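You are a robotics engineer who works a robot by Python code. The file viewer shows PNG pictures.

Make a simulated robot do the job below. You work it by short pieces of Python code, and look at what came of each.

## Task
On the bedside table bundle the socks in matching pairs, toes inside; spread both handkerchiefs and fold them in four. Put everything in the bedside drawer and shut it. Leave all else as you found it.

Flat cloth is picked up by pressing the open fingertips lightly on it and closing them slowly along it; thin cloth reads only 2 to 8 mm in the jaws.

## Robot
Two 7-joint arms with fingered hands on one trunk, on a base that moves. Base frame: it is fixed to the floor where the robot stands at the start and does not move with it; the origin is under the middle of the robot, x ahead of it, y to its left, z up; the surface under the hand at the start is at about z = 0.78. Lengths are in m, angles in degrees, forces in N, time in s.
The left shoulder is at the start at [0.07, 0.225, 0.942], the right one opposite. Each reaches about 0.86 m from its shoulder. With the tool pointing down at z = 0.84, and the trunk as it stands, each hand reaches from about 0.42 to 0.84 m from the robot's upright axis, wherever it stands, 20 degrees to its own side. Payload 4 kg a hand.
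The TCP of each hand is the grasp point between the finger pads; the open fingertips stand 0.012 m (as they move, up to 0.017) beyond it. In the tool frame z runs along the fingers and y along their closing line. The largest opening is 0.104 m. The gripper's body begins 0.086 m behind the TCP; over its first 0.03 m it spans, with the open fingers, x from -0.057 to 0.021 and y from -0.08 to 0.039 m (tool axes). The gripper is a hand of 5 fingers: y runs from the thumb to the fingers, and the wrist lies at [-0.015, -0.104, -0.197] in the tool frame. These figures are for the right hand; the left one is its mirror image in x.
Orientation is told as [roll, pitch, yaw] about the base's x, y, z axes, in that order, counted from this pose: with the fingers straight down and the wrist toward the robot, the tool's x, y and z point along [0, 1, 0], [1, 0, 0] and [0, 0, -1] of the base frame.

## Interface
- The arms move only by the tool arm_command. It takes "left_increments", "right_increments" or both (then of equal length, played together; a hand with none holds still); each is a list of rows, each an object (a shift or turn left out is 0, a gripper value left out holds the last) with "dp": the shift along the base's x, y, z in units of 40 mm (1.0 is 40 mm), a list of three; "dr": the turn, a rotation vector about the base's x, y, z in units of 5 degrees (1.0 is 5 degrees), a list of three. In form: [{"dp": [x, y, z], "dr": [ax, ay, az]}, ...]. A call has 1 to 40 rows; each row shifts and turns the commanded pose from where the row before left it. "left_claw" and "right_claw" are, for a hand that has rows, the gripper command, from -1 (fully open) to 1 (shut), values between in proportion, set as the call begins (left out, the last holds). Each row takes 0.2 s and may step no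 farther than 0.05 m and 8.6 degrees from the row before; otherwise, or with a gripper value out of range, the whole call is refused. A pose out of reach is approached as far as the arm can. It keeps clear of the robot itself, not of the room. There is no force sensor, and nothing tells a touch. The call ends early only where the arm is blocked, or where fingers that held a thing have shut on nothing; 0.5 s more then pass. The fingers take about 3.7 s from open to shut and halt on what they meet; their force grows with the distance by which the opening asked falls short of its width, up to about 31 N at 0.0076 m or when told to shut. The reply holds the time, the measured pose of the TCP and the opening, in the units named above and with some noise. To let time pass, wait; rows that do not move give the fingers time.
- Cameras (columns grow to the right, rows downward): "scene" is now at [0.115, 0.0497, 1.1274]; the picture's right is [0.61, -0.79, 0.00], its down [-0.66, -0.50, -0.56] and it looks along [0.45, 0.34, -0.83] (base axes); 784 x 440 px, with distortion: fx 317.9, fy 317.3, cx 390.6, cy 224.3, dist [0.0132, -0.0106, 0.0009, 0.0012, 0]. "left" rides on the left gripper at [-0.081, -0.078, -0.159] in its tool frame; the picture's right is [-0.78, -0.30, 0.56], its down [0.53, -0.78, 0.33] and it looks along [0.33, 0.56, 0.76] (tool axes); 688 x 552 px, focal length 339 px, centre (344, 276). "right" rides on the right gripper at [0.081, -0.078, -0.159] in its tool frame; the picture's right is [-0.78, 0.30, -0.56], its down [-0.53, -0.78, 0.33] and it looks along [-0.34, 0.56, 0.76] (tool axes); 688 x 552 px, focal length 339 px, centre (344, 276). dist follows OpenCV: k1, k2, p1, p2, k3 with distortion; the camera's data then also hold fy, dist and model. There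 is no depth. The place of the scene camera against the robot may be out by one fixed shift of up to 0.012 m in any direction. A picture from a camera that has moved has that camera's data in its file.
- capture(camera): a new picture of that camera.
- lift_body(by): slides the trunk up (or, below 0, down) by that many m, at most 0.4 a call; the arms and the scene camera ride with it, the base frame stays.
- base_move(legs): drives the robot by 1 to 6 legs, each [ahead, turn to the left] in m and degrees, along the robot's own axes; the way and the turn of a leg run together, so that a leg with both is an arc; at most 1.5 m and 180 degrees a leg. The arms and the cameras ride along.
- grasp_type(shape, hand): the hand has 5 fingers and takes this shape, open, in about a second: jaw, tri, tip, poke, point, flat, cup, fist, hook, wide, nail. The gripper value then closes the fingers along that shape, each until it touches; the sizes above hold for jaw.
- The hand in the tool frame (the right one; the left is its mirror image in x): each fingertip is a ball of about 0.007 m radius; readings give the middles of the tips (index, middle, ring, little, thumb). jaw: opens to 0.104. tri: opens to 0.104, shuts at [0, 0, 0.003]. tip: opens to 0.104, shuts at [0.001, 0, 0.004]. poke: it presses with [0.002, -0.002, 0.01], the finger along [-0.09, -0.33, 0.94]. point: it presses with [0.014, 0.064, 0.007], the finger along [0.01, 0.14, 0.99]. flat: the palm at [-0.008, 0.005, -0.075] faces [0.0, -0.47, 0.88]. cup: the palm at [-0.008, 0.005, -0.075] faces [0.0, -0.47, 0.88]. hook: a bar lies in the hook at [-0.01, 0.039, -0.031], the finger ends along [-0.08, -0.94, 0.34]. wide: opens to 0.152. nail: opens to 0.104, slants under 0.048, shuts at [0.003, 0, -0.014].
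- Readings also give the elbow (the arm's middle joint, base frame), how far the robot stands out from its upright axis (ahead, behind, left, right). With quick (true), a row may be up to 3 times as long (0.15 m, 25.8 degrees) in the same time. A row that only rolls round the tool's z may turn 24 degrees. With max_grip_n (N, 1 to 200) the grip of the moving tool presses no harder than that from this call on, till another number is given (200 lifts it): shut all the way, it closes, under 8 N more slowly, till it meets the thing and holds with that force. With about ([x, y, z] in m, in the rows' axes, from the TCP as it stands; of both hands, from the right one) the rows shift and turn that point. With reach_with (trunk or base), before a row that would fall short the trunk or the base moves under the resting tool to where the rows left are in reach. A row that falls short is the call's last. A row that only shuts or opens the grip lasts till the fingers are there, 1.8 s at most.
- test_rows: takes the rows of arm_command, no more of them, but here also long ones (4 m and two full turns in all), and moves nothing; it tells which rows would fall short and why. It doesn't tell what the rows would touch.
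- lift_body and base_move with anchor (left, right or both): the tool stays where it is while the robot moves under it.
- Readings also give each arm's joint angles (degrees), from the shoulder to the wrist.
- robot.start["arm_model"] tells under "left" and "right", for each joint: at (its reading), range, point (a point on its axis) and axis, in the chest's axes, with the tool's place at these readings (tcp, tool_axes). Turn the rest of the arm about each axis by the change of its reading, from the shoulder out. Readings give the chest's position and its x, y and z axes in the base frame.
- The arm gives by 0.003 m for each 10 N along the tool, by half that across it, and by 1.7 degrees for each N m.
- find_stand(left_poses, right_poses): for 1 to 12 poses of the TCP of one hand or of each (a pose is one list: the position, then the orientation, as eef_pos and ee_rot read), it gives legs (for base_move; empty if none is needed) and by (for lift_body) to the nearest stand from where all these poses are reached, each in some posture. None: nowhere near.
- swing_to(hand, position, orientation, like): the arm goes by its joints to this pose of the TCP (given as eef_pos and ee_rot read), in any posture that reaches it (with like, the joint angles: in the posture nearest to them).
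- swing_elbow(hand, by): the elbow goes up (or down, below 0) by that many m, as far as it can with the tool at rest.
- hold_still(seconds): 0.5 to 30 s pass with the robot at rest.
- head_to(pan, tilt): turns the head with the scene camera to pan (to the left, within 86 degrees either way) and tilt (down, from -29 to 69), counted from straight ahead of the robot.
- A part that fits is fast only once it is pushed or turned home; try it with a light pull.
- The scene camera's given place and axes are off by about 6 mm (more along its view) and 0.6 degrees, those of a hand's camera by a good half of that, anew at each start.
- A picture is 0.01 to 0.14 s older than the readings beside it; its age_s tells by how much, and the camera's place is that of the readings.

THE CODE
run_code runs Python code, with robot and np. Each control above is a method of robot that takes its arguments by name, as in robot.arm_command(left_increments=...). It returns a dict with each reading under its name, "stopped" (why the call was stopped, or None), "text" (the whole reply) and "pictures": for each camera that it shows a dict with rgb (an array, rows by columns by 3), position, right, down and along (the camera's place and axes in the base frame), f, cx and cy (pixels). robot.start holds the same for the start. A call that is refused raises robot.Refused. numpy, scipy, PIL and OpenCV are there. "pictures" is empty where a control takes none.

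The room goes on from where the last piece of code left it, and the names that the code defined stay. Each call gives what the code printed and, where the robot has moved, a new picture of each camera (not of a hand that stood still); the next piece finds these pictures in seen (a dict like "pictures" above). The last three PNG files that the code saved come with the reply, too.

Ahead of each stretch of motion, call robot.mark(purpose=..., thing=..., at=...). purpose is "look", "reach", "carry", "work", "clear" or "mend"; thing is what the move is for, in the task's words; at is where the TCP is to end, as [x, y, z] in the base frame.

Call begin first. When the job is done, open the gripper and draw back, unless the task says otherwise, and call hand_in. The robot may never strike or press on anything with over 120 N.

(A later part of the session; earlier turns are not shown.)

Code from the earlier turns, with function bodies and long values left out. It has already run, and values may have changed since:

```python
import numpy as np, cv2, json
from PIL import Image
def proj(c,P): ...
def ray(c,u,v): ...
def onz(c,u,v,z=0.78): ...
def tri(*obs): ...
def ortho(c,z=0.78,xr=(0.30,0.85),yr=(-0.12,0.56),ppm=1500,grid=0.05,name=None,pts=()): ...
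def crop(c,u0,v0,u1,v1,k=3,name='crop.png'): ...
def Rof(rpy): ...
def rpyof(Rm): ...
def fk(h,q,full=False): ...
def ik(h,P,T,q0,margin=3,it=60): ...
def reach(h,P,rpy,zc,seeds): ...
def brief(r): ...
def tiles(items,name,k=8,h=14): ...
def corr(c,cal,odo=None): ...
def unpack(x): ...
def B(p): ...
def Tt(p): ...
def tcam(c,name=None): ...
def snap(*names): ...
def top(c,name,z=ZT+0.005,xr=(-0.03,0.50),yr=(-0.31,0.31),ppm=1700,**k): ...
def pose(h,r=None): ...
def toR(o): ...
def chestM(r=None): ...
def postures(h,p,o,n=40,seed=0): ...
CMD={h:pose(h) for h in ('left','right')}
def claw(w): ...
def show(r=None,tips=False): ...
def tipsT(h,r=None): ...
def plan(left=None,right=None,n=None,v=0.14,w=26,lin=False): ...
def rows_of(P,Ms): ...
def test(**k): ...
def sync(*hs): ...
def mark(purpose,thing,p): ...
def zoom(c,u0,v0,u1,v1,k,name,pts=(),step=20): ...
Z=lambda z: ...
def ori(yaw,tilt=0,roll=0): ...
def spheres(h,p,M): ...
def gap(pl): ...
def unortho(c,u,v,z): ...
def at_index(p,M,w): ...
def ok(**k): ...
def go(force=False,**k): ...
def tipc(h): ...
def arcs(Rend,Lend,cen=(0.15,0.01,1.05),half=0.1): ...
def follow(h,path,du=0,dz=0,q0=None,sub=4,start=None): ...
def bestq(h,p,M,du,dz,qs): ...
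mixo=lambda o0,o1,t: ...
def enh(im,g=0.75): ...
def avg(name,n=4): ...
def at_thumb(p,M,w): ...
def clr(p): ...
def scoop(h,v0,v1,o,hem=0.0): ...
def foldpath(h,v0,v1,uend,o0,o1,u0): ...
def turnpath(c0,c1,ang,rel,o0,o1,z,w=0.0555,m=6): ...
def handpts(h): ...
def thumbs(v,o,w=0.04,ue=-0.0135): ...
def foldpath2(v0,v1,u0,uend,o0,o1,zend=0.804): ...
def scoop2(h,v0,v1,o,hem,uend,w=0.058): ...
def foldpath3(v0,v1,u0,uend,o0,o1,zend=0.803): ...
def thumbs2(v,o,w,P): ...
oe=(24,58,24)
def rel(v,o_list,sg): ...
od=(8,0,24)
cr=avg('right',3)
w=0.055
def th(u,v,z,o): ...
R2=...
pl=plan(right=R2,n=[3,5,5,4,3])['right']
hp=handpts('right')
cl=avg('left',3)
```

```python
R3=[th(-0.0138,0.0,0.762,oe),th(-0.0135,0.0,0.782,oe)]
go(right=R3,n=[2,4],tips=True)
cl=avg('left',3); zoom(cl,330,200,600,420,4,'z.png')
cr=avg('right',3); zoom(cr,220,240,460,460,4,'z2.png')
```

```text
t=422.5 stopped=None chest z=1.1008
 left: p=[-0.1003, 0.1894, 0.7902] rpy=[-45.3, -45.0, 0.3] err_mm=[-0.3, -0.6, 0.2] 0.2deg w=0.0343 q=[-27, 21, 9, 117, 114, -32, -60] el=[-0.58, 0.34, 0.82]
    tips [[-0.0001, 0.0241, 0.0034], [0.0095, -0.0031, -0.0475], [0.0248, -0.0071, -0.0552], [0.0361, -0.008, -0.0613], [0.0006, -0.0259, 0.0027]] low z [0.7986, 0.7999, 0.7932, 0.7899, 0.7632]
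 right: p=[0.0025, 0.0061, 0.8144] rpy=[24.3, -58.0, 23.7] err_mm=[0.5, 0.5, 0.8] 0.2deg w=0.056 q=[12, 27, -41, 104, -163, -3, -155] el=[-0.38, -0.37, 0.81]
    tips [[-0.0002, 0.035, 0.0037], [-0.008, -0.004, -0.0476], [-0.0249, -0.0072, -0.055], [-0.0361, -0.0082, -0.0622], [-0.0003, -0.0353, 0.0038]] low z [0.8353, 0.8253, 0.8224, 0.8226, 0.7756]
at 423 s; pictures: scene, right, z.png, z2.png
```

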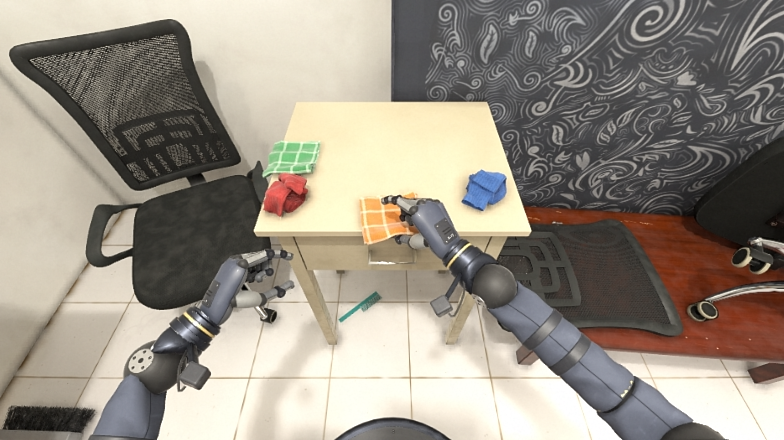

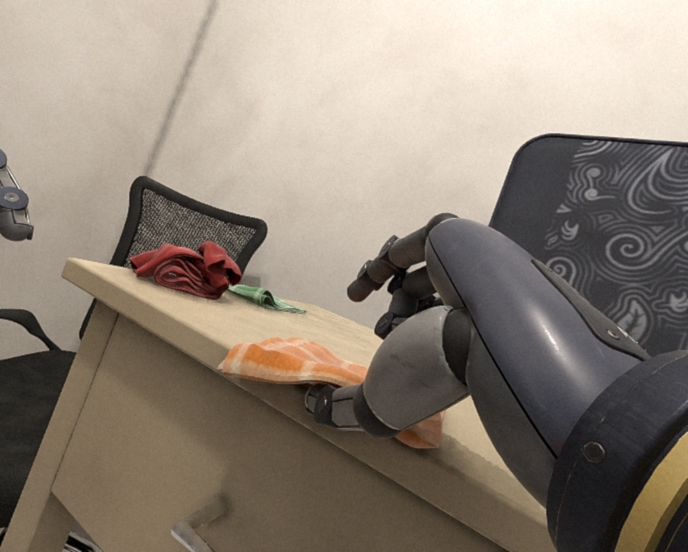

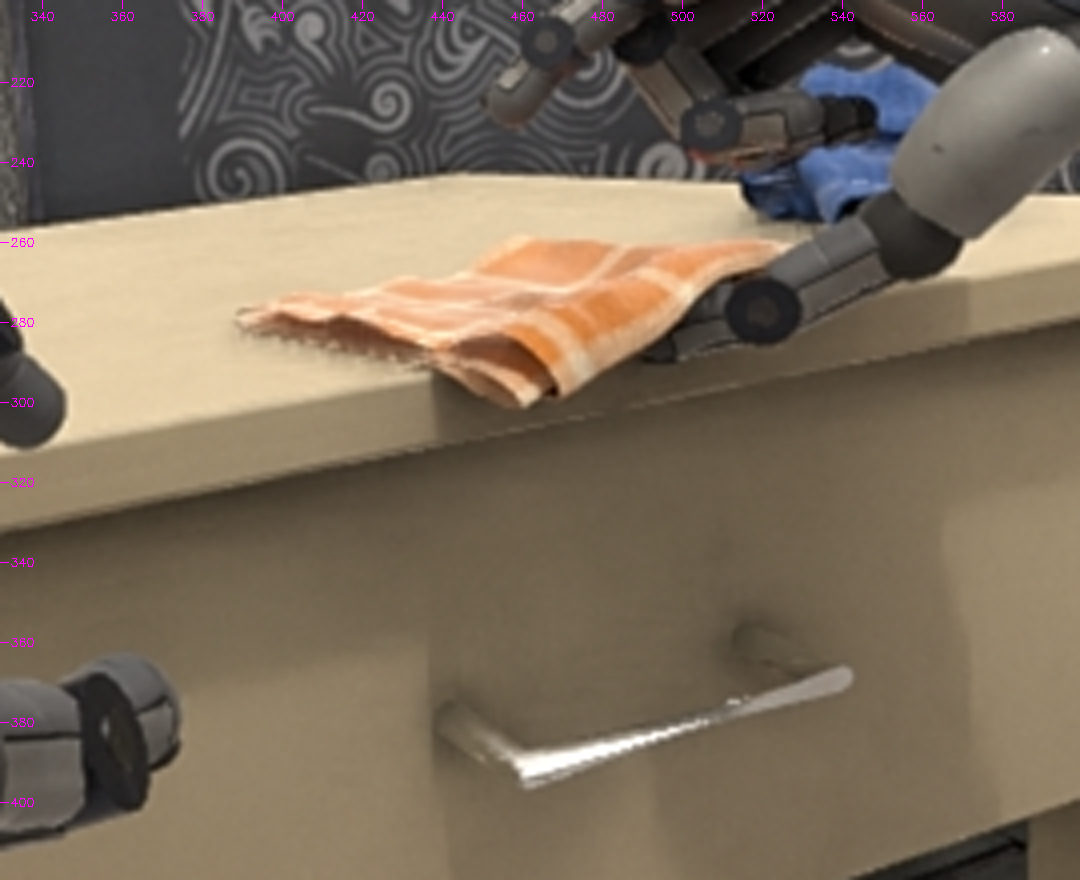

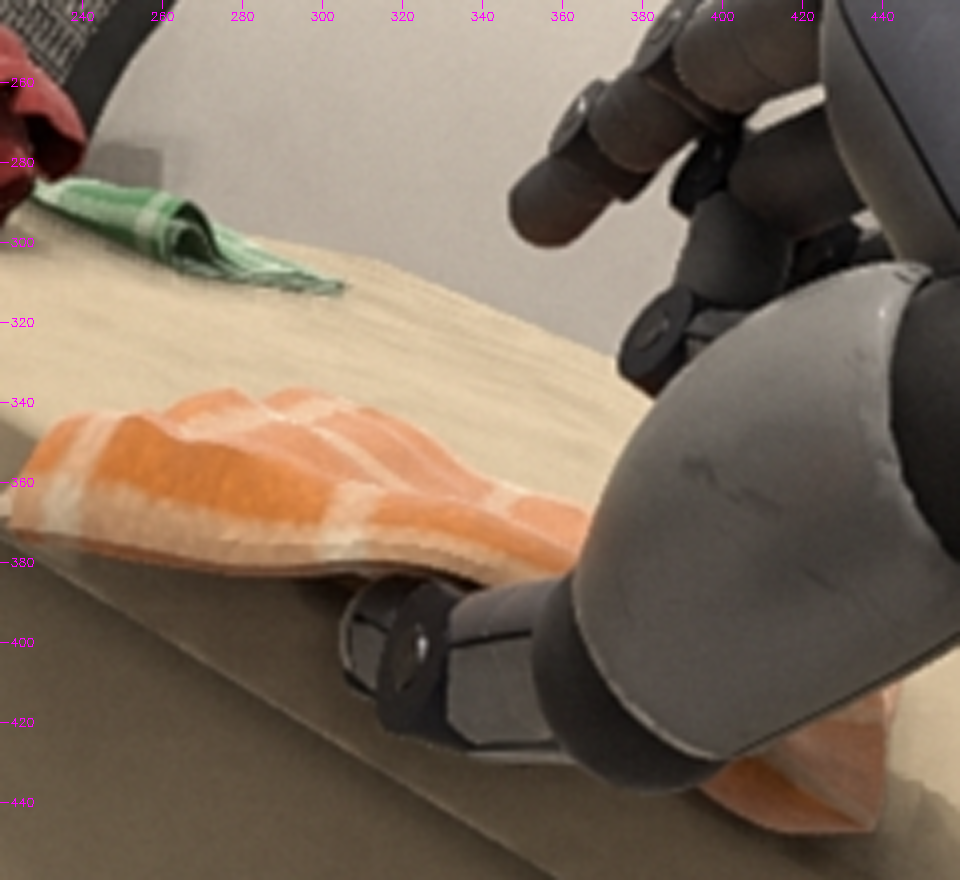

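```python
p,M=CMD['right']
go(right=[(p-0.0195*M[:,1],M),(None,None)],n=[10,2],rw=0.0,grip=9,lin=True,tips=True)
cl=avg('left',3); zoom(cl,330,200,600,420,4,'z.png')
cr=avg('right',3); zoom(cr,220,240,460,460,4,'z2.png')
```

```text
t=425.4 stopped=None chest z=1.1008
 left: p=[-0.1003, 0.1894, 0.7902] rpy=[-45.3, -45.0, 0.2] err_mm=[-0.3, -0.6, 0.2] 0.2deg w=0.0343 q=[-27, 21, 9, 117, 114, -32, -60] el=[-0.58, 0.34, 0.82]
    tips [[-0.0001, 0.0241, 0.0034], [0.0095, -0.0031, -0.0475], [0.0248, -0.0071, -0.0552], [0.0361, -0.008, -0.0613], [0.0006, -0.0259, 0.0027]] low z [0.7986, 0.7999, 0.7932, 0.7899, 0.7632]
 right: p=[-0.0071, 0.0015, 0.7972] rpy=[24.3, -58.0, 23.7] err_mm=[0.3, 0.1, 0.2] 0.2deg w=0.0 q=[10, 28, -41, 103, -164, -6, -156] el=[-0.39, -0.37, 0.81]
    tips [[0.0011, 0.0053, 0.0044], [-0.0084, -0.0041, -0.051], [-0.0247, -0.0076, -0.0597], [-0.0366, -0.0079, -0.0642], [0.0004, -0.0083, 0.0032]] low z [0.7928, 0.8095, 0.8072, 0.8065, 0.7817]
at 425 s; pictures: scene, right, z.png, z2.png
```

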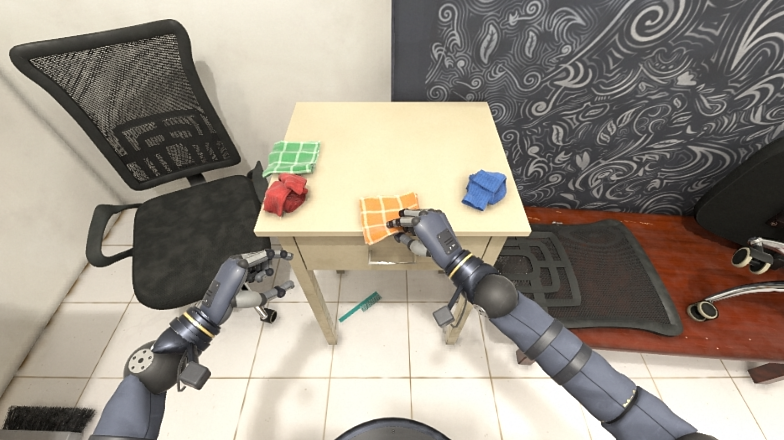

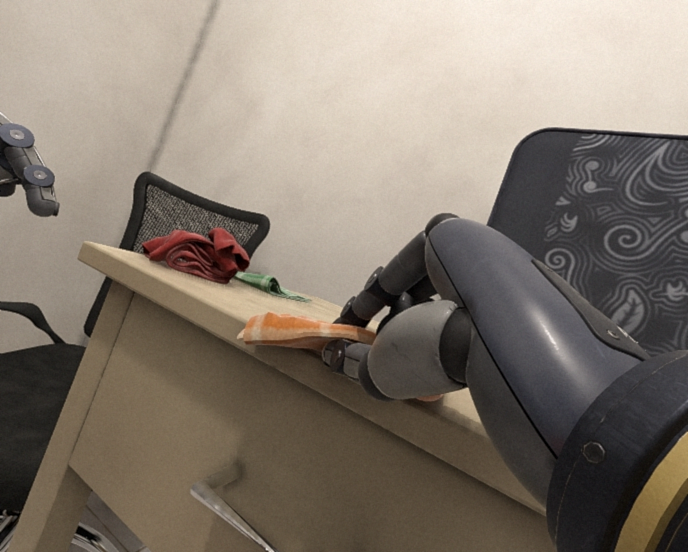

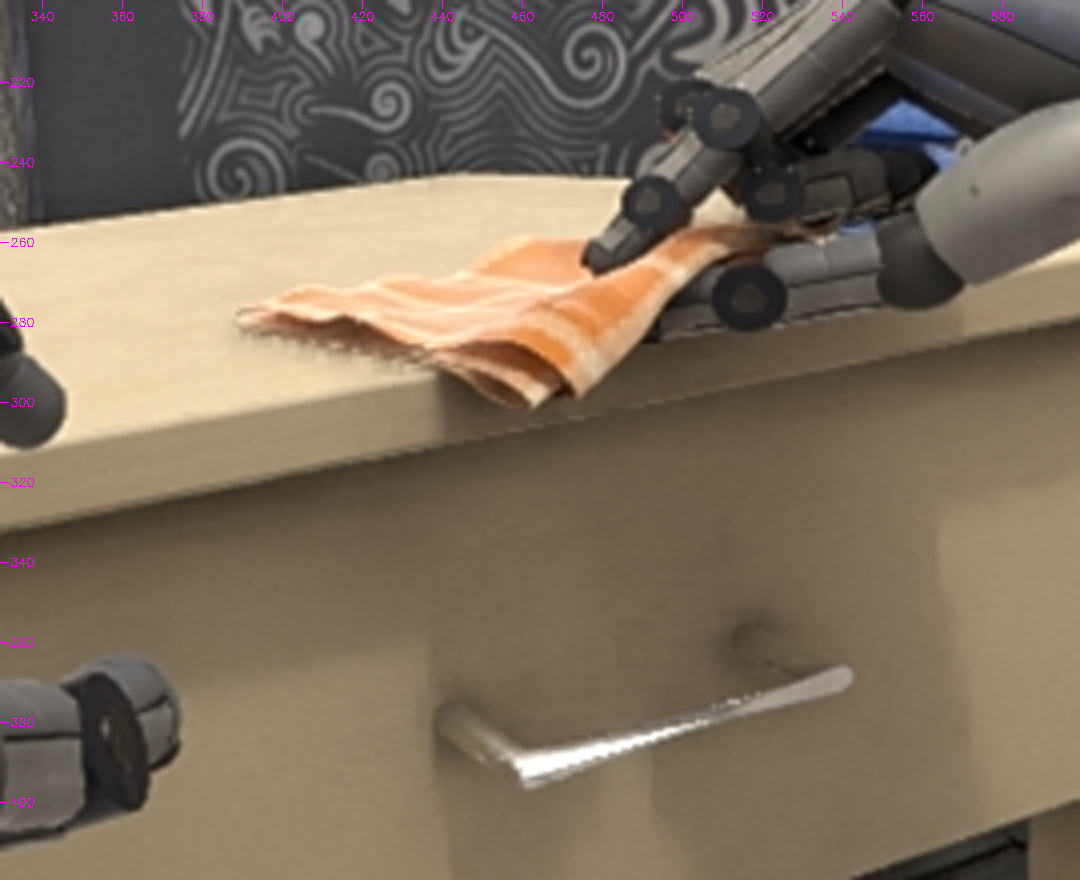

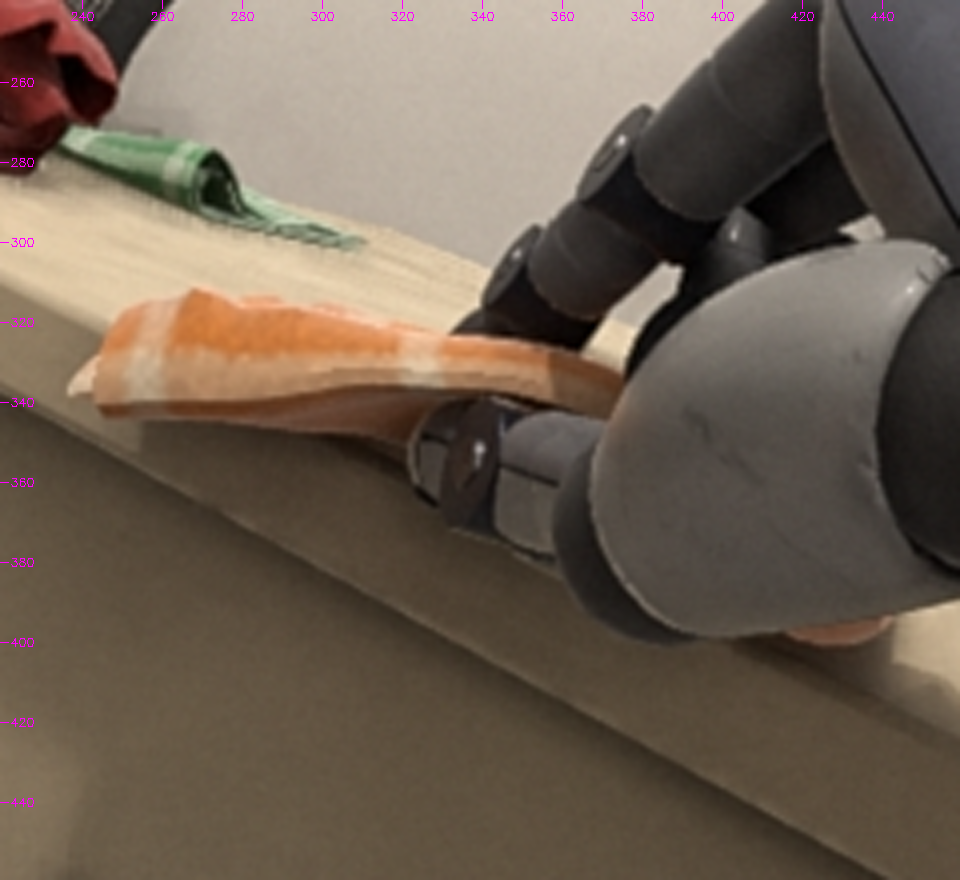

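```python
cs=avg('scene',4)
pts=[(-0.017,0.052,0.681),(-0.017,-0.052,0.681),(0.0135,0.05,0.681),(0.0135,-0.05,0.681)]
zoom(cl,420,345,560,415,8,'z.png',pts=pts,step=10)
zoom(cr,170,440,300,552,8,'z2.png',pts=pts,step=10)
zoom(cs,350,235,440,280,12,'z3.png',pts=pts,step=10)
```

```text
at 425 s; pictures: z.png, z2.png, z3.png
```

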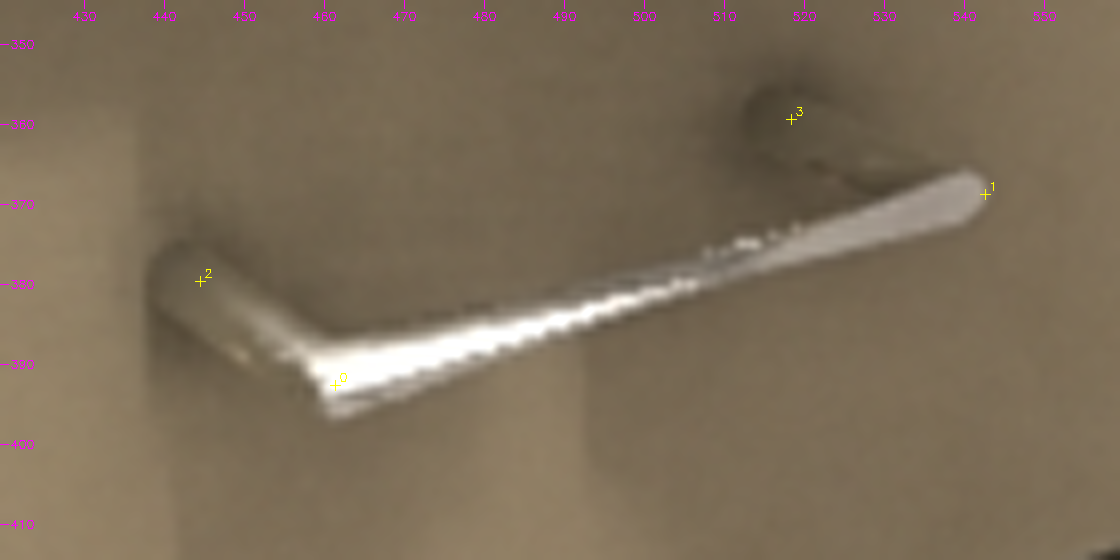

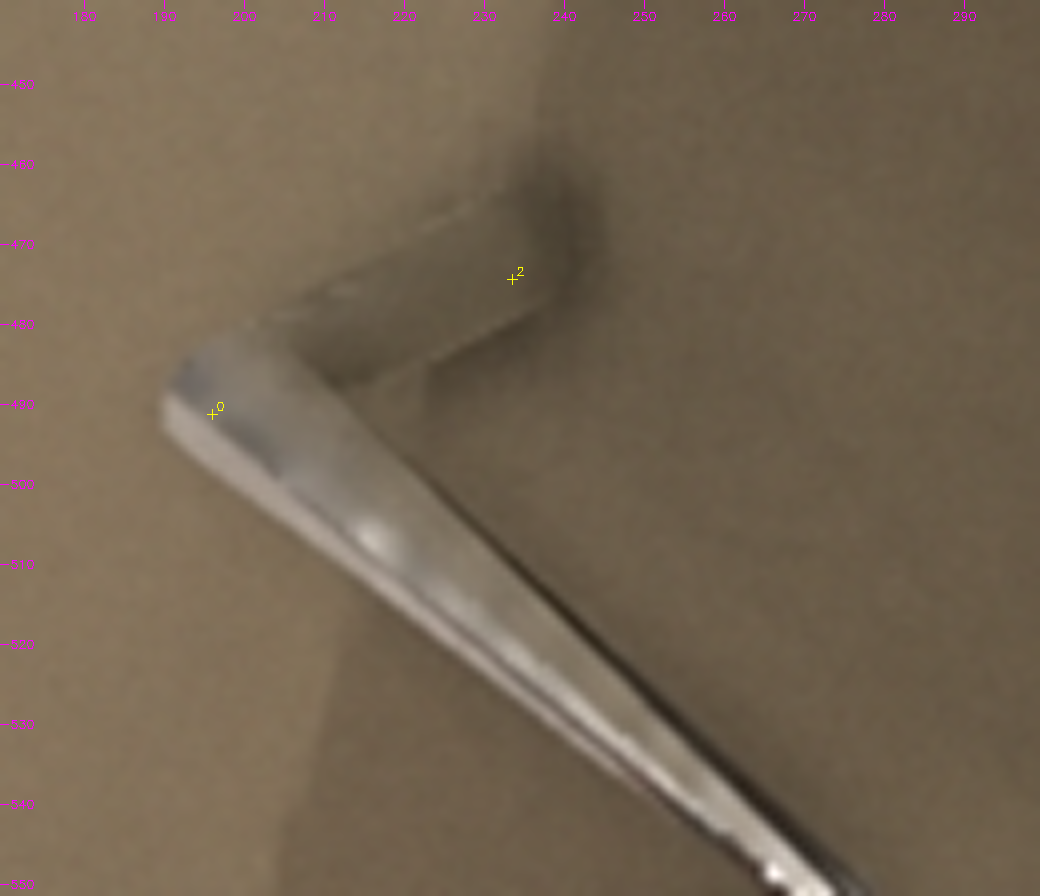

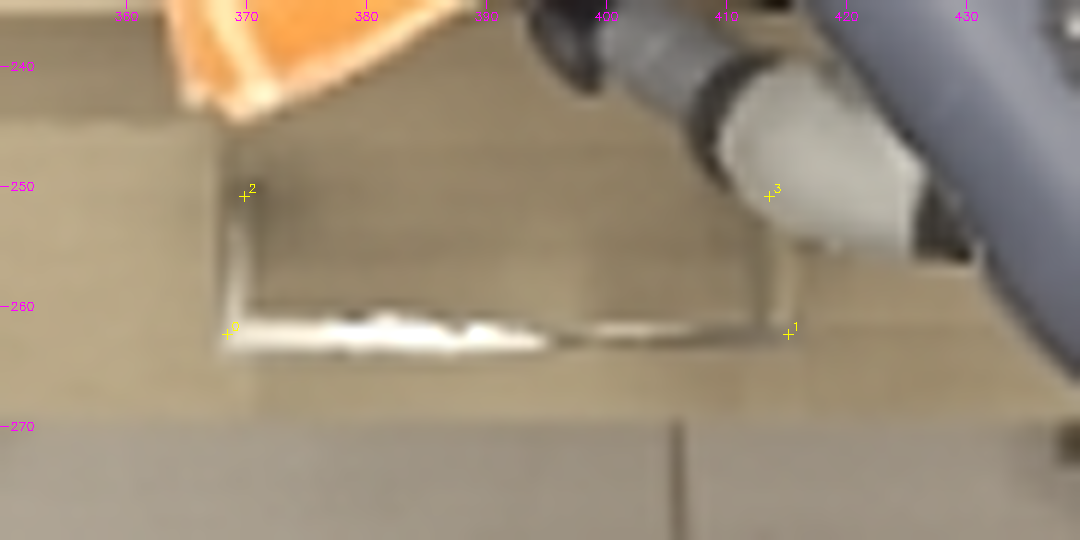

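```python
bar=np.array([-0.0172,0.012,0.681])
R4=[((-0.006,-0.004,0.828),ori(24,48,25)),((-0.002,-0.02,0.858),ori(24,34,27))]
for oh in ((0,50,-45),(0,45,-45),(0,50,-38),(0,40,-45),(0,50,-52)):
    Mh=ori(*oh); G=bar+0.008*Mh[:,2]
    app=np.array([-np.sin(np.radians(oh[1])),0,np.cos(np.radians(oh[1]))])
    L2=[(G+0.055*app+[0,0.05,0],Mh),(G+0.028*app+[0,0.01,0],Mh),(G,Mh)]
    for d in (0.22,0.26,0.30):
        pl=plan(left=L2+[(G-[d,0,0],Mh)],n=[5,3,3,10])
        r=robot.test_rows(left_increments=rows_of(*pl['left'])); print(oh,d,r['text'][:200].replace('\n',' | '))
    print(follow('left',L2+[(G-[0.13,0,0],Mh),(G-[0.26,0,0],Mh)]))
print(ok(right=R4,n=[3,4]))
```

```text
(0, 50, -45) 0.22 every row is in reach | left fingertips at the last pose, as now bent (base frame): [[0.177, 0.254, 0.695], [0.138, 0.299, 0.691], [0.142, 0.316, 0.686], [0.144, 0.329, 0.683], [0.144, 0.257, 0.656]]
(0, 50, -45) 0.26 every row is in reach | left fingertips at the last pose, as now bent (base frame): [[0.137, 0.257, 0.695], [0.098, 0.302, 0.691], [0.102, 0.319, 0.686], [0.104, 0.331, 0.683], [0.104, 0.26, 0.656]]
(0, 50, -45) 0.3 every row is in reach | left fingertips at the last pose, as now bent (base frame): [[0.097, 0.259, 0.695], [0.059, 0.304, 0.691], [0.062, 0.321, 0.686], [0.064, 0.334, 0.683], [0.064, 0.262, 0.656]]
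[(True, [-16, 0, -3, 98, 111, -34, -86], [-0.52, 0.22, 0.78]), (True, [-11, -5, -4, 91, 111, -34, -91], [-0.5, 0.19, 0.78]), (True, [-7, -7, -3, 83, 113, -36, -96], [-0.47, 0.18, 0.77]), (True, [-29, -10, -3, 98, 115, -41, -102], [-0.59, 0.17, 0.81]), (True, [-49, -13, -1, 104, 121, -53, -115], [-0.68, 0.15, 0.87])]
(0, 45, -45) 0.22 every row is in reach | left fingertips at the last pose, as now bent (base frame): [[0.178, 0.254, 0.693], [0.14, 0.299, 0.693], [0.142, 0.316, 0.687], [0.145, 0.329, 0.684], [0.142, 0.257, 0.657]]
(0, 45, -45) 0.26 every row is in reach | left fingertips at the last pose, as now bent (base frame): [[0.138, 0.257, 0.693], [0.1, 0.302, 0.693], [0.102, 0.319, 0.687], [0.105, 0.331, 0.684], [0.102, 0.26, 0.657]]
(0, 45, -45) 0.3 every row is in reach | left fingertips at the last pose, as now bent (base frame): [[0.099, 0.259, 0.693], [0.06, 0.304, 0.693], [0.063, 0.321, 0.687], [0.065, 0.334, 0.684], [0.062, 0.262, 0.657]]
[(True, [-15, 5, -7, 101, 106, -27, -74], [-0.52, 0.25, 0.78]), (True, [-11, -1, -9, 94, 106, -27, -80], [-0.5, 0.22, 0.77]), (True, [-7, -4, -7, 86, 108, -29, -85], [-0.48, 0.2, 0.77]), (True, [-29, -6, -6, 101, 111, -34, -94], [-0.6, 0.19, 0.81]), (True, [-50, -11, -3, 107, 119, -47, -110], [-0.69, 0.16, 0.88])]
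(0, 50, -38) 0.22 every row is in reach | left fingertips at the last pose, as now bent (base frame): [[0.178, 0.255, 0.694], [0.135, 0.297, 0.694], [0.137, 0.314, 0.69], [0.138, 0.327, 0.688], [0.145, 0.258, 0.656]]
(0, 50, -38) 0.26 every row is in reach | left fingertips at the last pose, as now bent (base frame): [[0.138, 0.258, 0.694], [0.095, 0.299, 0.694], [0.097, 0.317, 0.69], [0.098, 0.33, 0.688], [0.105, 0.261, 0.656]]
(0, 50, -38) 0.3 every row is in reach | left fingertips at the last pose, as now bent (base frame): [[0.098, 0.26, 0.694], [0.055, 0.302, 0.694], [0.057, 0.319, 0.69], [0.058, 0.332, 0.688], [0.065, 0.263, 0.656]]
[(True, [-18, -2, -4, 102, 107, -28, -87], [-0.54, 0.21, 0.78]), (True, [-14, -8, -5, 94, 107, -28, -94], [-0.51, 0.18, 0.78]), (True, [-10, -10, -3, 87, 109, -30, -99], [-0.49, 0.16, 0.78]), (True, [-32, -13, -3, 101, 113, -37, -107], [-0.61, 0.15, 0.82]), (True, [-52, -17, -1, 106, 120, -50, -121], [-0.69, 0.13, 0.89])]
(0, 40, -45) 0.22 every row is in reach | left fingertips at the last pose, as now bent (base frame): [[0.179, 0.254, 0.69], [0.14, 0.299, 0.695], [0.143, 0.316, 0.688], [0.145, 0.329, 0.685], [0.14, 0.258, 0.658]]
(0, 40, -45) 0.26 every row is in reach | left fingertips at the last pose, as now bent (base frame): [[0.139, 0.257, 0.69], [0.1, 0.302, 0.695], [0.103, 0.319, 0.688], [0.105, 0.331, 0.685], [0.1, 0.26, 0.658]]
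(0, 40, -45) 0.3 every row is in reach | left fingertips at the last pose, as now bent (base frame): [[0.099, 0.259, 0.69], [0.061, 0.304, 0.695], [0.063, 0.321, 0.688], [0.065, 0.334, 0.685], [0.06, 0.263, 0.658]]
[(True, [-13, 13, -14, 104, 97, -17, -56], [-0.51, 0.29, 0.78]), (True, [-10, 6, -16, 96, 98, -18, -63], [-0.49, 0.25, 0.77]), (True, [-7, 1, -13, 89, 103, -22, -72], [-0.47, 0.23, 0.77]), (True, [-29, -2, -10, 104, 107, -26, -84], [-0.6, 0.21, 0.8]), (True, [-51, -8, -6, 110, 116, -40, -103], [-0.69, 0.18, 0.88])]
(0, 50, -52) 0.22 every row is in reach | left fingertips at the last pose, as now bent (base frame): [[0.176, 0.254, 0.695], [0.142, 0.301, 0.689], [0.147, 0.317, 0.682], [0.15, 0.329, 0.678], [0.143, 0.256, 0.657]]
(0, 50, -52) 0.26 every row is in reach | left fingertips at the last pose, as now bent (base frame): [[0.136, 0.256, 0.695], [0.102, 0.304, 0.689], [0.107, 0.32, 0.682], [0.11, 0.332, 0.678], [0.103, 0.259, 0.657]]
(0, 50, -52) 0.3 every row is in reach | left fingertips at the last pose, as now bent (base frame): [[0.096, 0.259, 0.695], [0.062, 0.306, 0.689], [0.067, 0.322, 0.682], [0.07, 0.334, 0.678], [0.063, 0.261, 0.657]]
[(True, [-13, 2, -2, 93, 116, -41, -84], [-0.51, 0.23, 0.78]), (True, [-9, -3, -4, 86, 115, -41, -89], [-0.48, 0.2, 0.77]), (True, [-4, -5, -2, 78, 116, -43, -94], [-0.46, 0.19, 0.77]), (True, [-25, -6, -3, 94, 118, -46, -99], [-0.58, 0.19, 0.8]), (True, [-45, -9, -2, 101, 122, -56, -110], [-0.67, 0.17, 0.86])]
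(True, 'every row is in reach', np.float64(0.176))
at 425 s; pictures: scene
```

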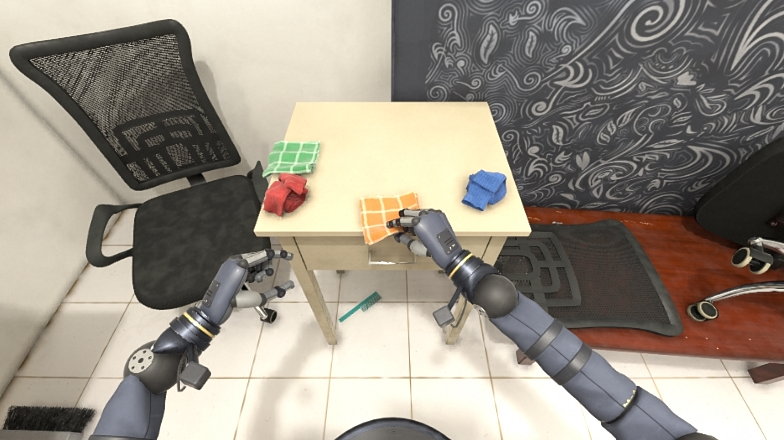

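```python
oh=(0,48,-45); Mh=ori(*oh); G=bar+0.008*Mh[:,2]
app=np.array([-np.sin(np.radians(oh[1])),0,np.cos(np.radians(oh[1]))])
L2=[(G+0.06*app+[0,0.06,0],Mh),(G+0.028*app+[0,0.012,0],Mh)]
print(ok(left=L2,right=R4,n=[6,5]))
mark('reach','drawer handle',G)
go(left=L2,right=R4,n=[6,5],lw=0.027,tips=True)
cl=avg('left',3); zoom(cl,220,220,480,460,4,'z.png',pts=[bar,bar+[0,0.04,0],bar-[0,0.064,0]])
```

```text
(True, 'every row is in reach', np.float64(0.083))
t=428.1 stopped=None chest z=1.1006
 left: p=[-0.0337, 0.0181, 0.6962] rpy=[-44.9, -47.9, -0.1] err_mm=[0.1, -0.2, 0.2] 0.1deg w=0.0273 q=[-11, 0, -9, 92, 115, -28, -89] el=[-0.5, 0.22, 0.77]
    tips [[-0.0002, 0.0201, 0.0043], [0.0095, -0.0031, -0.0475], [0.0248, -0.0071, -0.0552], [0.0364, -0.0078, -0.0605], [-0.0001, -0.0207, 0.0027]] low z [0.7022, 0.705, 0.6984, 0.6949, 0.6726]
 right: p=[-0.0017, -0.02, 0.8586] rpy=[26.9, -34.1, 23.9] err_mm=[0.3, -0.0, 0.6] 0.2deg w=0.0 q=[25, 36, -41, 117, -143, 33, -149] el=[-0.33, -0.41, 0.86]
    tips [[0.0014, 0.0042, 0.0044], [-0.0082, -0.0027, -0.0581], [-0.0251, -0.004, -0.0663], [-0.0371, -0.005, -0.0714], [-0.001, -0.0085, 0.0027]] low z [0.8512, 0.8899, 0.8889, 0.8876, 0.8445]
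at 428 s; pictures: scene, right, left, z.png
```

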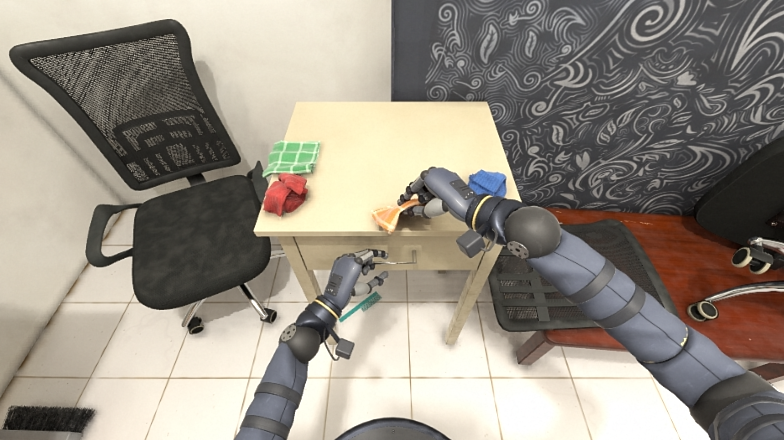

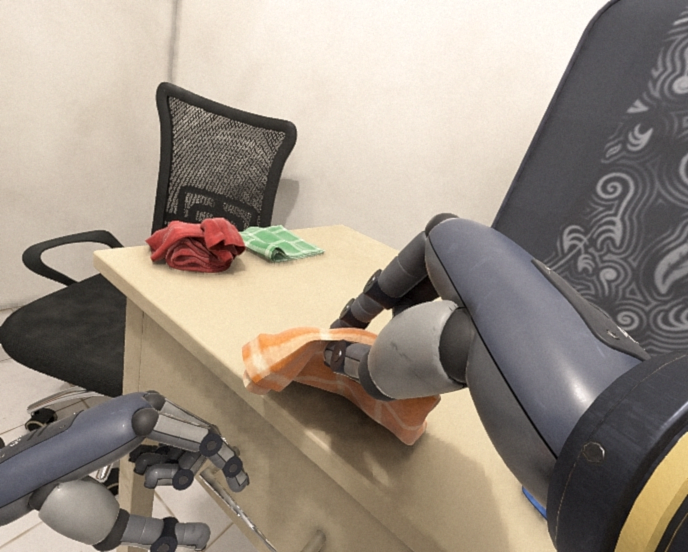

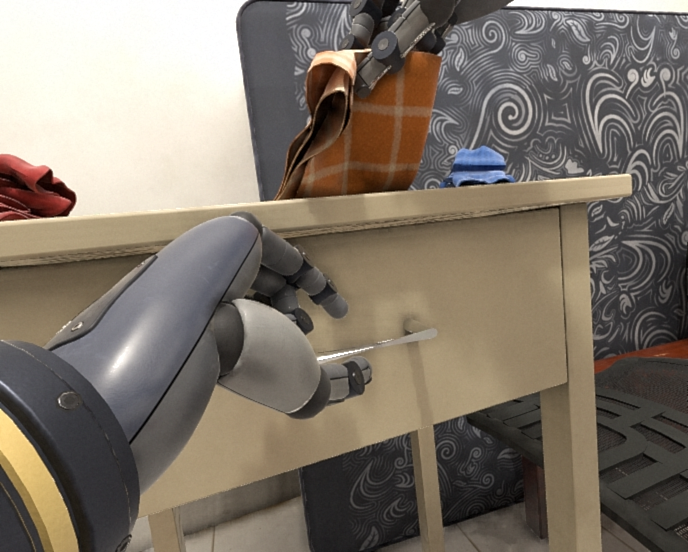

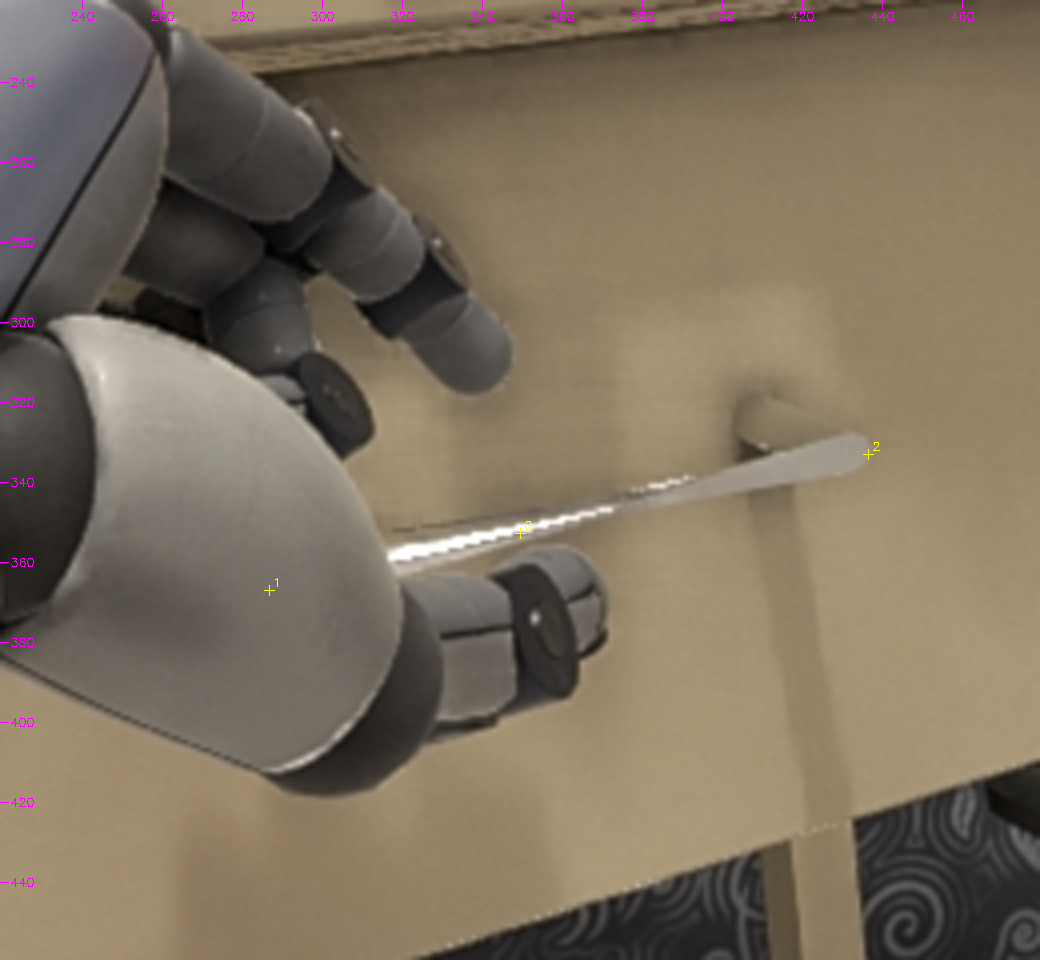

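```python
oh=(0,48,-38); Mh=ori(*oh); bar=np.array([-0.0172,0.030,0.681]); G=bar+0.005*Mh[:,2]
pl=plan(left=[(G,Mh),(G-[0.28,0,0],Mh)],n=[4,12]); print(robot.test_rows(left_increments=rows_of(*pl['left']))['text'][:100])
go(left=[(G,Mh)],n=[4],tips=True)
cl=avg('left',3); zoom(cl,220,220,480,460,4,'z.png',pts=[bar])
cr=avg('right',3); zoom(cr,100,380,340,552,4,'z2.png',pts=[bar])
```

```text
every row is in reach
left fingertips at the last pose, as now bent (base frame): [[0.115, 0.279, 0.
t=429.4 stopped=None chest z=1.1009
 left: p=[-0.0146, 0.0266, 0.6783] rpy=[-38.2, -48.0, 0.1] err_mm=[-0.3, -0.3, -0.1] 0.2deg w=0.0273 q=[-10, -1, -10, 89, 118, -22, -97] el=[-0.49, 0.22, 0.77]
    tips [[-0.0002, 0.0201, 0.0043], [0.0095, -0.0031, -0.0475], [0.0248, -0.0071, -0.0552], [0.0364, -0.0078, -0.0605], [-0.0001, -0.0207, 0.0027]] low z [0.6841, 0.69, 0.6848, 0.6823, 0.6545]
 right: p=[-0.0016, -0.0199, 0.8587] rpy=[26.9, -34.2, 23.9] err_mm=[0.4, 0.1, 0.7] 0.3deg w=0.0 q=[25, 36, -41, 117, -143, 33, -149] el=[-0.33, -0.41, 0.86]
    tips [[0.0031, 0.0043, 0.0039], [-0.0082, -0.0027, -0.0581], [-0.0251, -0.004, -0.0663], [-0.0371, -0.005, -0.0714], [-0.0004, -0.0092, 0.0026]] low z [0.8524, 0.89, 0.889, 0.8877, 0.8445]
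at 429 s; pictures: scene, left, z.png, z2.png
```

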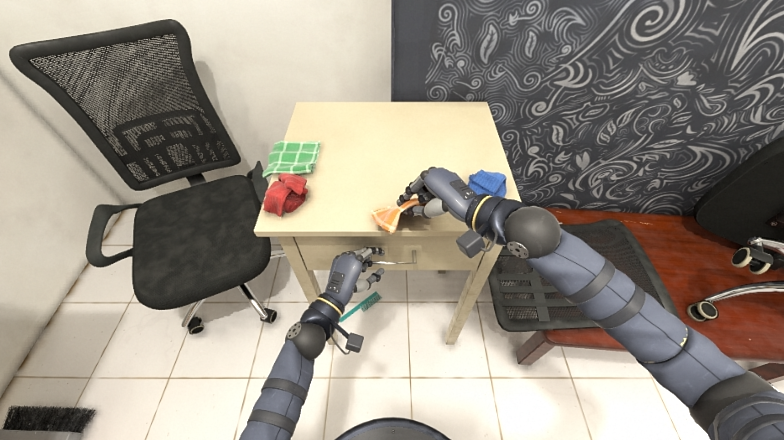

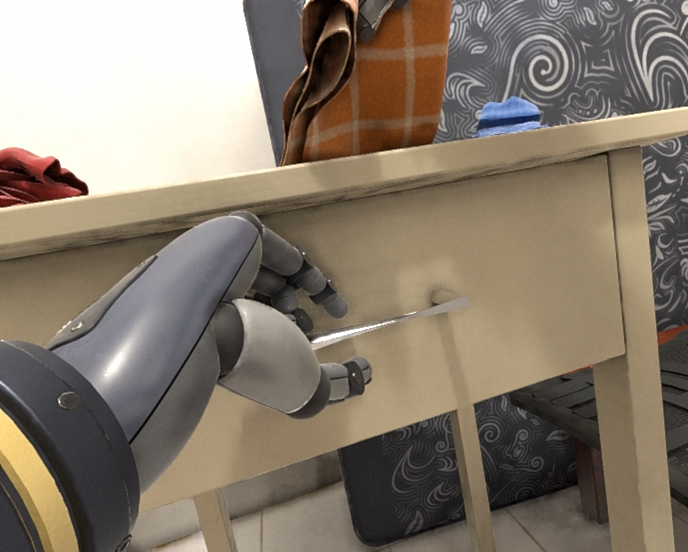

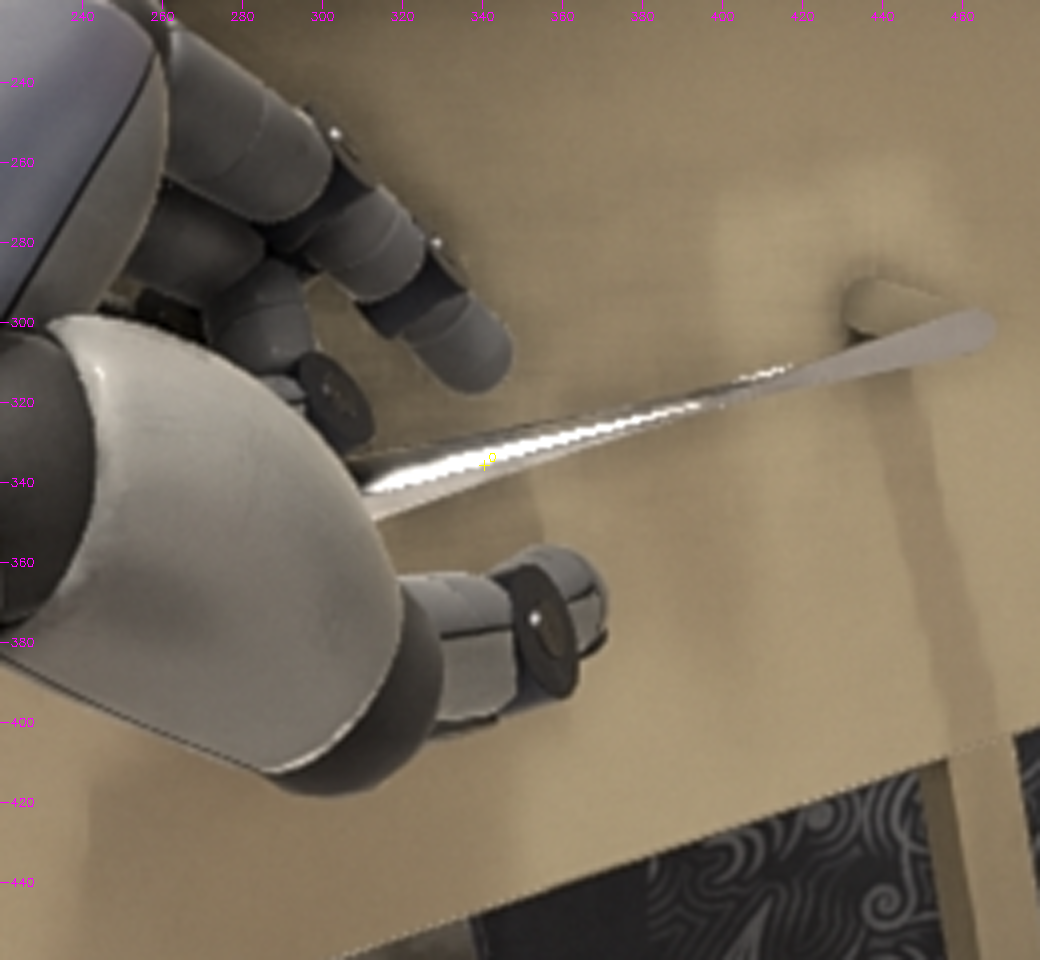

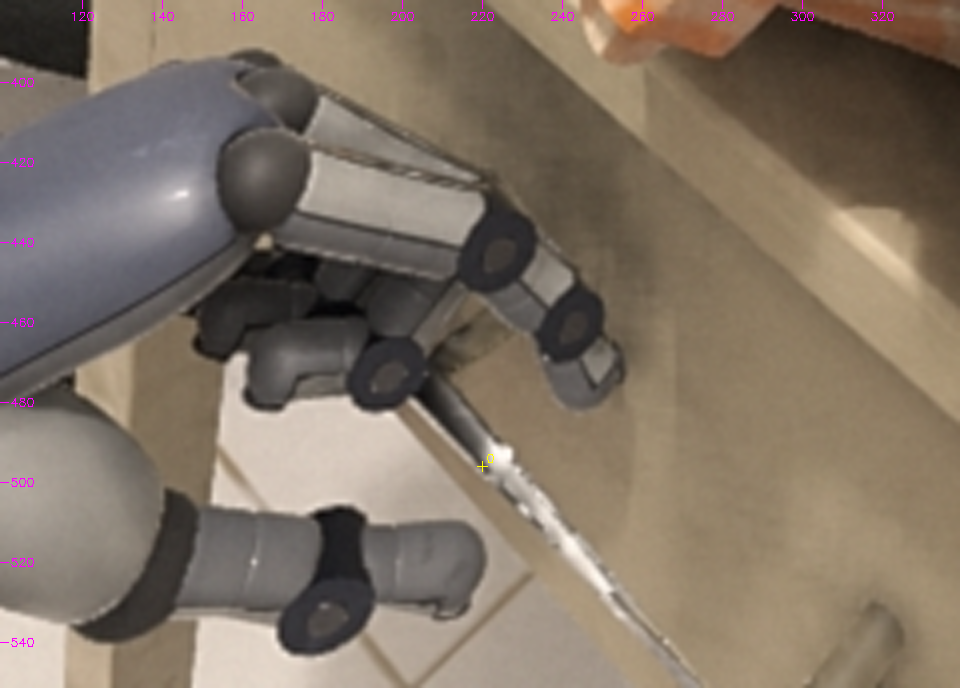

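```python
mark('work','drawer',G-[0.25,0,0])
go(left=[(None,None)],n=[5],lw=0.0,grip=30,tips=True)
go(left=[(G-[0.05,0,0],Mh)],n=[6],tips=True)
cl=avg('left',3); zoom(cl,220,220,480,460,4,'z.png')
```

```text
t=431.9 stopped=None chest z=1.1008
 left: p=[-0.0109, 0.0265, 0.6727] rpy=[-38.0, -47.6, 0.2] err_mm=[3.4, -0.4, -5.7] 0.4deg w=0.0038 q=[-9, -1, -9, 88, 118, -22, -98] el=[-0.49, 0.21, 0.77]
    tips [[-0.0015, 0.0036, 0.0021], [0.009, -0.0033, -0.0581], [0.025, -0.0065, -0.0648], [0.0362, -0.0059, -0.0697], [0.001, -0.0042, 0.0011]] low z [0.6679, 0.6904, 0.685, 0.6834, 0.6616]
 right: p=[-0.0, -0.0203, 0.8572] rpy=[27.0, -34.0, 23.9] err_mm=[2.0, -0.3, -0.8] 0.1deg w=0.0 q=[25, 36, -41, 117, -143, 33, -149] el=[-0.33, -0.41, 0.86]
    tips [[0.0031, 0.0043, 0.0039], [-0.0082, -0.0027, -0.0581], [-0.0251, -0.004, -0.0663], [-0.0371, -0.005, -0.0714], [-0.0004, -0.0092, 0.0026]] low z [0.8509, 0.8885, 0.8875, 0.8862, 0.843]
t=433.4 stopped=None chest z=1.1008
 left: p=[-0.0587, 0.0265, 0.6728] rpy=[-37.9, -47.6, 0.2] err_mm=[5.6, -0.4, -5.6] 0.5deg w=0.0024 q=[-17, -3, -8, 95, 117, -24, -100] el=[-0.53, 0.21, 0.78]
    tips [[-0.0025, 0.0042, 0.003], [0.0094, -0.0022, -0.0593], [0.0253, -0.0054, -0.0647], [0.0365, -0.0049, -0.0707], [0.001, -0.0042, 0.0011]] low z [0.6683, 0.6918, 0.6858, 0.6847, 0.6617]
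 right: p=[0.0001, -0.0202, 0.8567] rpy=[27.0, -34.0, 23.9] err_mm=[2.1, -0.2, -1.3] 0.1deg w=0.0 q=[25, 36, -41, 117, -143, 33, -149] el=[-0.33, -0.41, 0.86]
    tips [[0.0031, 0.0043, 0.0039], [-0.0082, -0.0027, -0.0581], [-0.0251, -0.004, -0.0663], [-0.0371, -0.005, -0.0714], [-0.0004, -0.0092, 0.0026]] low z [0.8504, 0.888, 0.887, 0.8857, 0.8425]
at 433 s; pictures: scene, left, z.png
```

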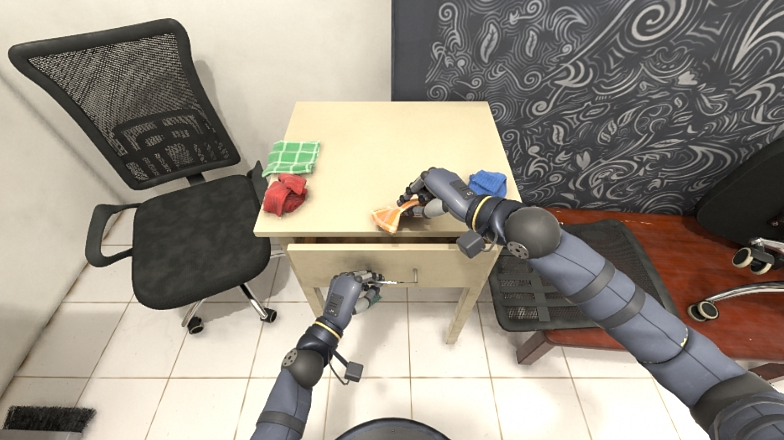

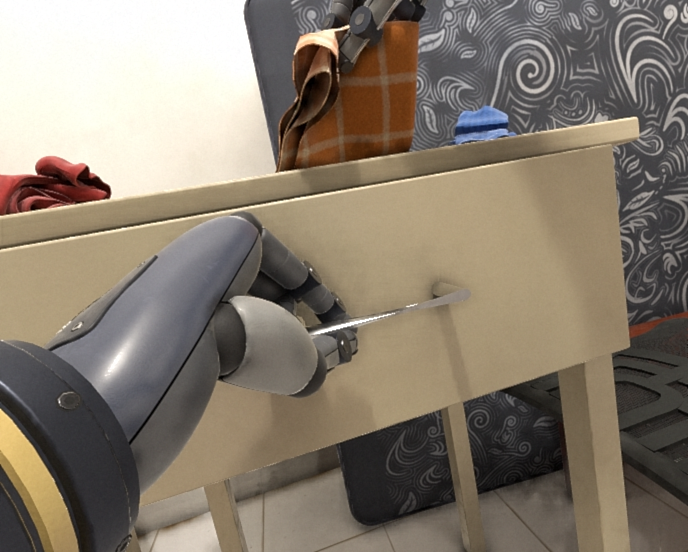

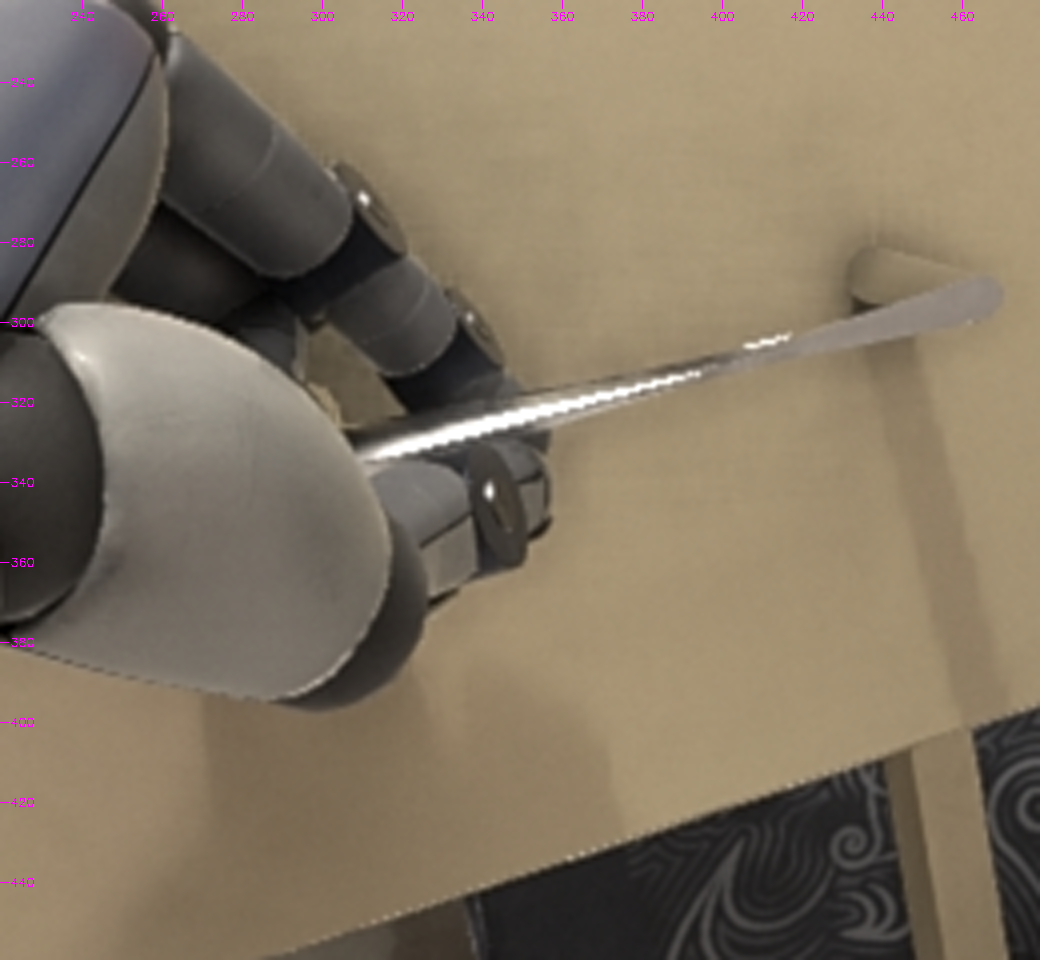

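```python
G2=G-[0,0,0.005]
go(left=[(G2-[0.20,0,0],Mh)],n=[9],tips=True)
c=avg('scene',4); Image.fromarray(enh(c['rgb'])[80:440,150:640]).resize((1470,1080),Image.BICUBIC).save('s.png')
```

```text
t=435.6 stopped=None chest z=1.1003
 left: p=[-0.2081, 0.0262, 0.671] rpy=[-38.3, -47.8, 0.4] err_mm=[6.1, -0.7, -2.4] 0.3deg w=0.0018 q=[-41, 0, -11, 106, 136, -31, -124] el=[-0.66, 0.22, 0.84]
    tips [[-0.0022, 0.0051, 0.0033], [0.0094, -0.0022, -0.0593], [0.0245, -0.0039, -0.0655], [0.0365, -0.0049, -0.0707], [0.002, -0.0021, 0.0001]] low z [0.667, 0.6897, 0.6854, 0.6824, 0.6616]
 right: p=[-0.0006, -0.0205, 0.8565] rpy=[27.0, -34.0, 23.9] err_mm=[1.4, -0.5, -1.5] 0.1deg w=0.0 q=[25, 36, -41, 117, -143, 33, -149] el=[-0.33, -0.41, 0.86]
    tips [[0.0031, 0.0043, 0.0039], [-0.0082, -0.0027, -0.0581], [-0.0251, -0.004, -0.0663], [-0.0371, -0.005, -0.0714], [0.0002, -0.0077, 0.0032]] low z [0.8502, 0.8878, 0.8868, 0.8855, 0.8429]
at 436 s; pictures: scene, left, s.png
```

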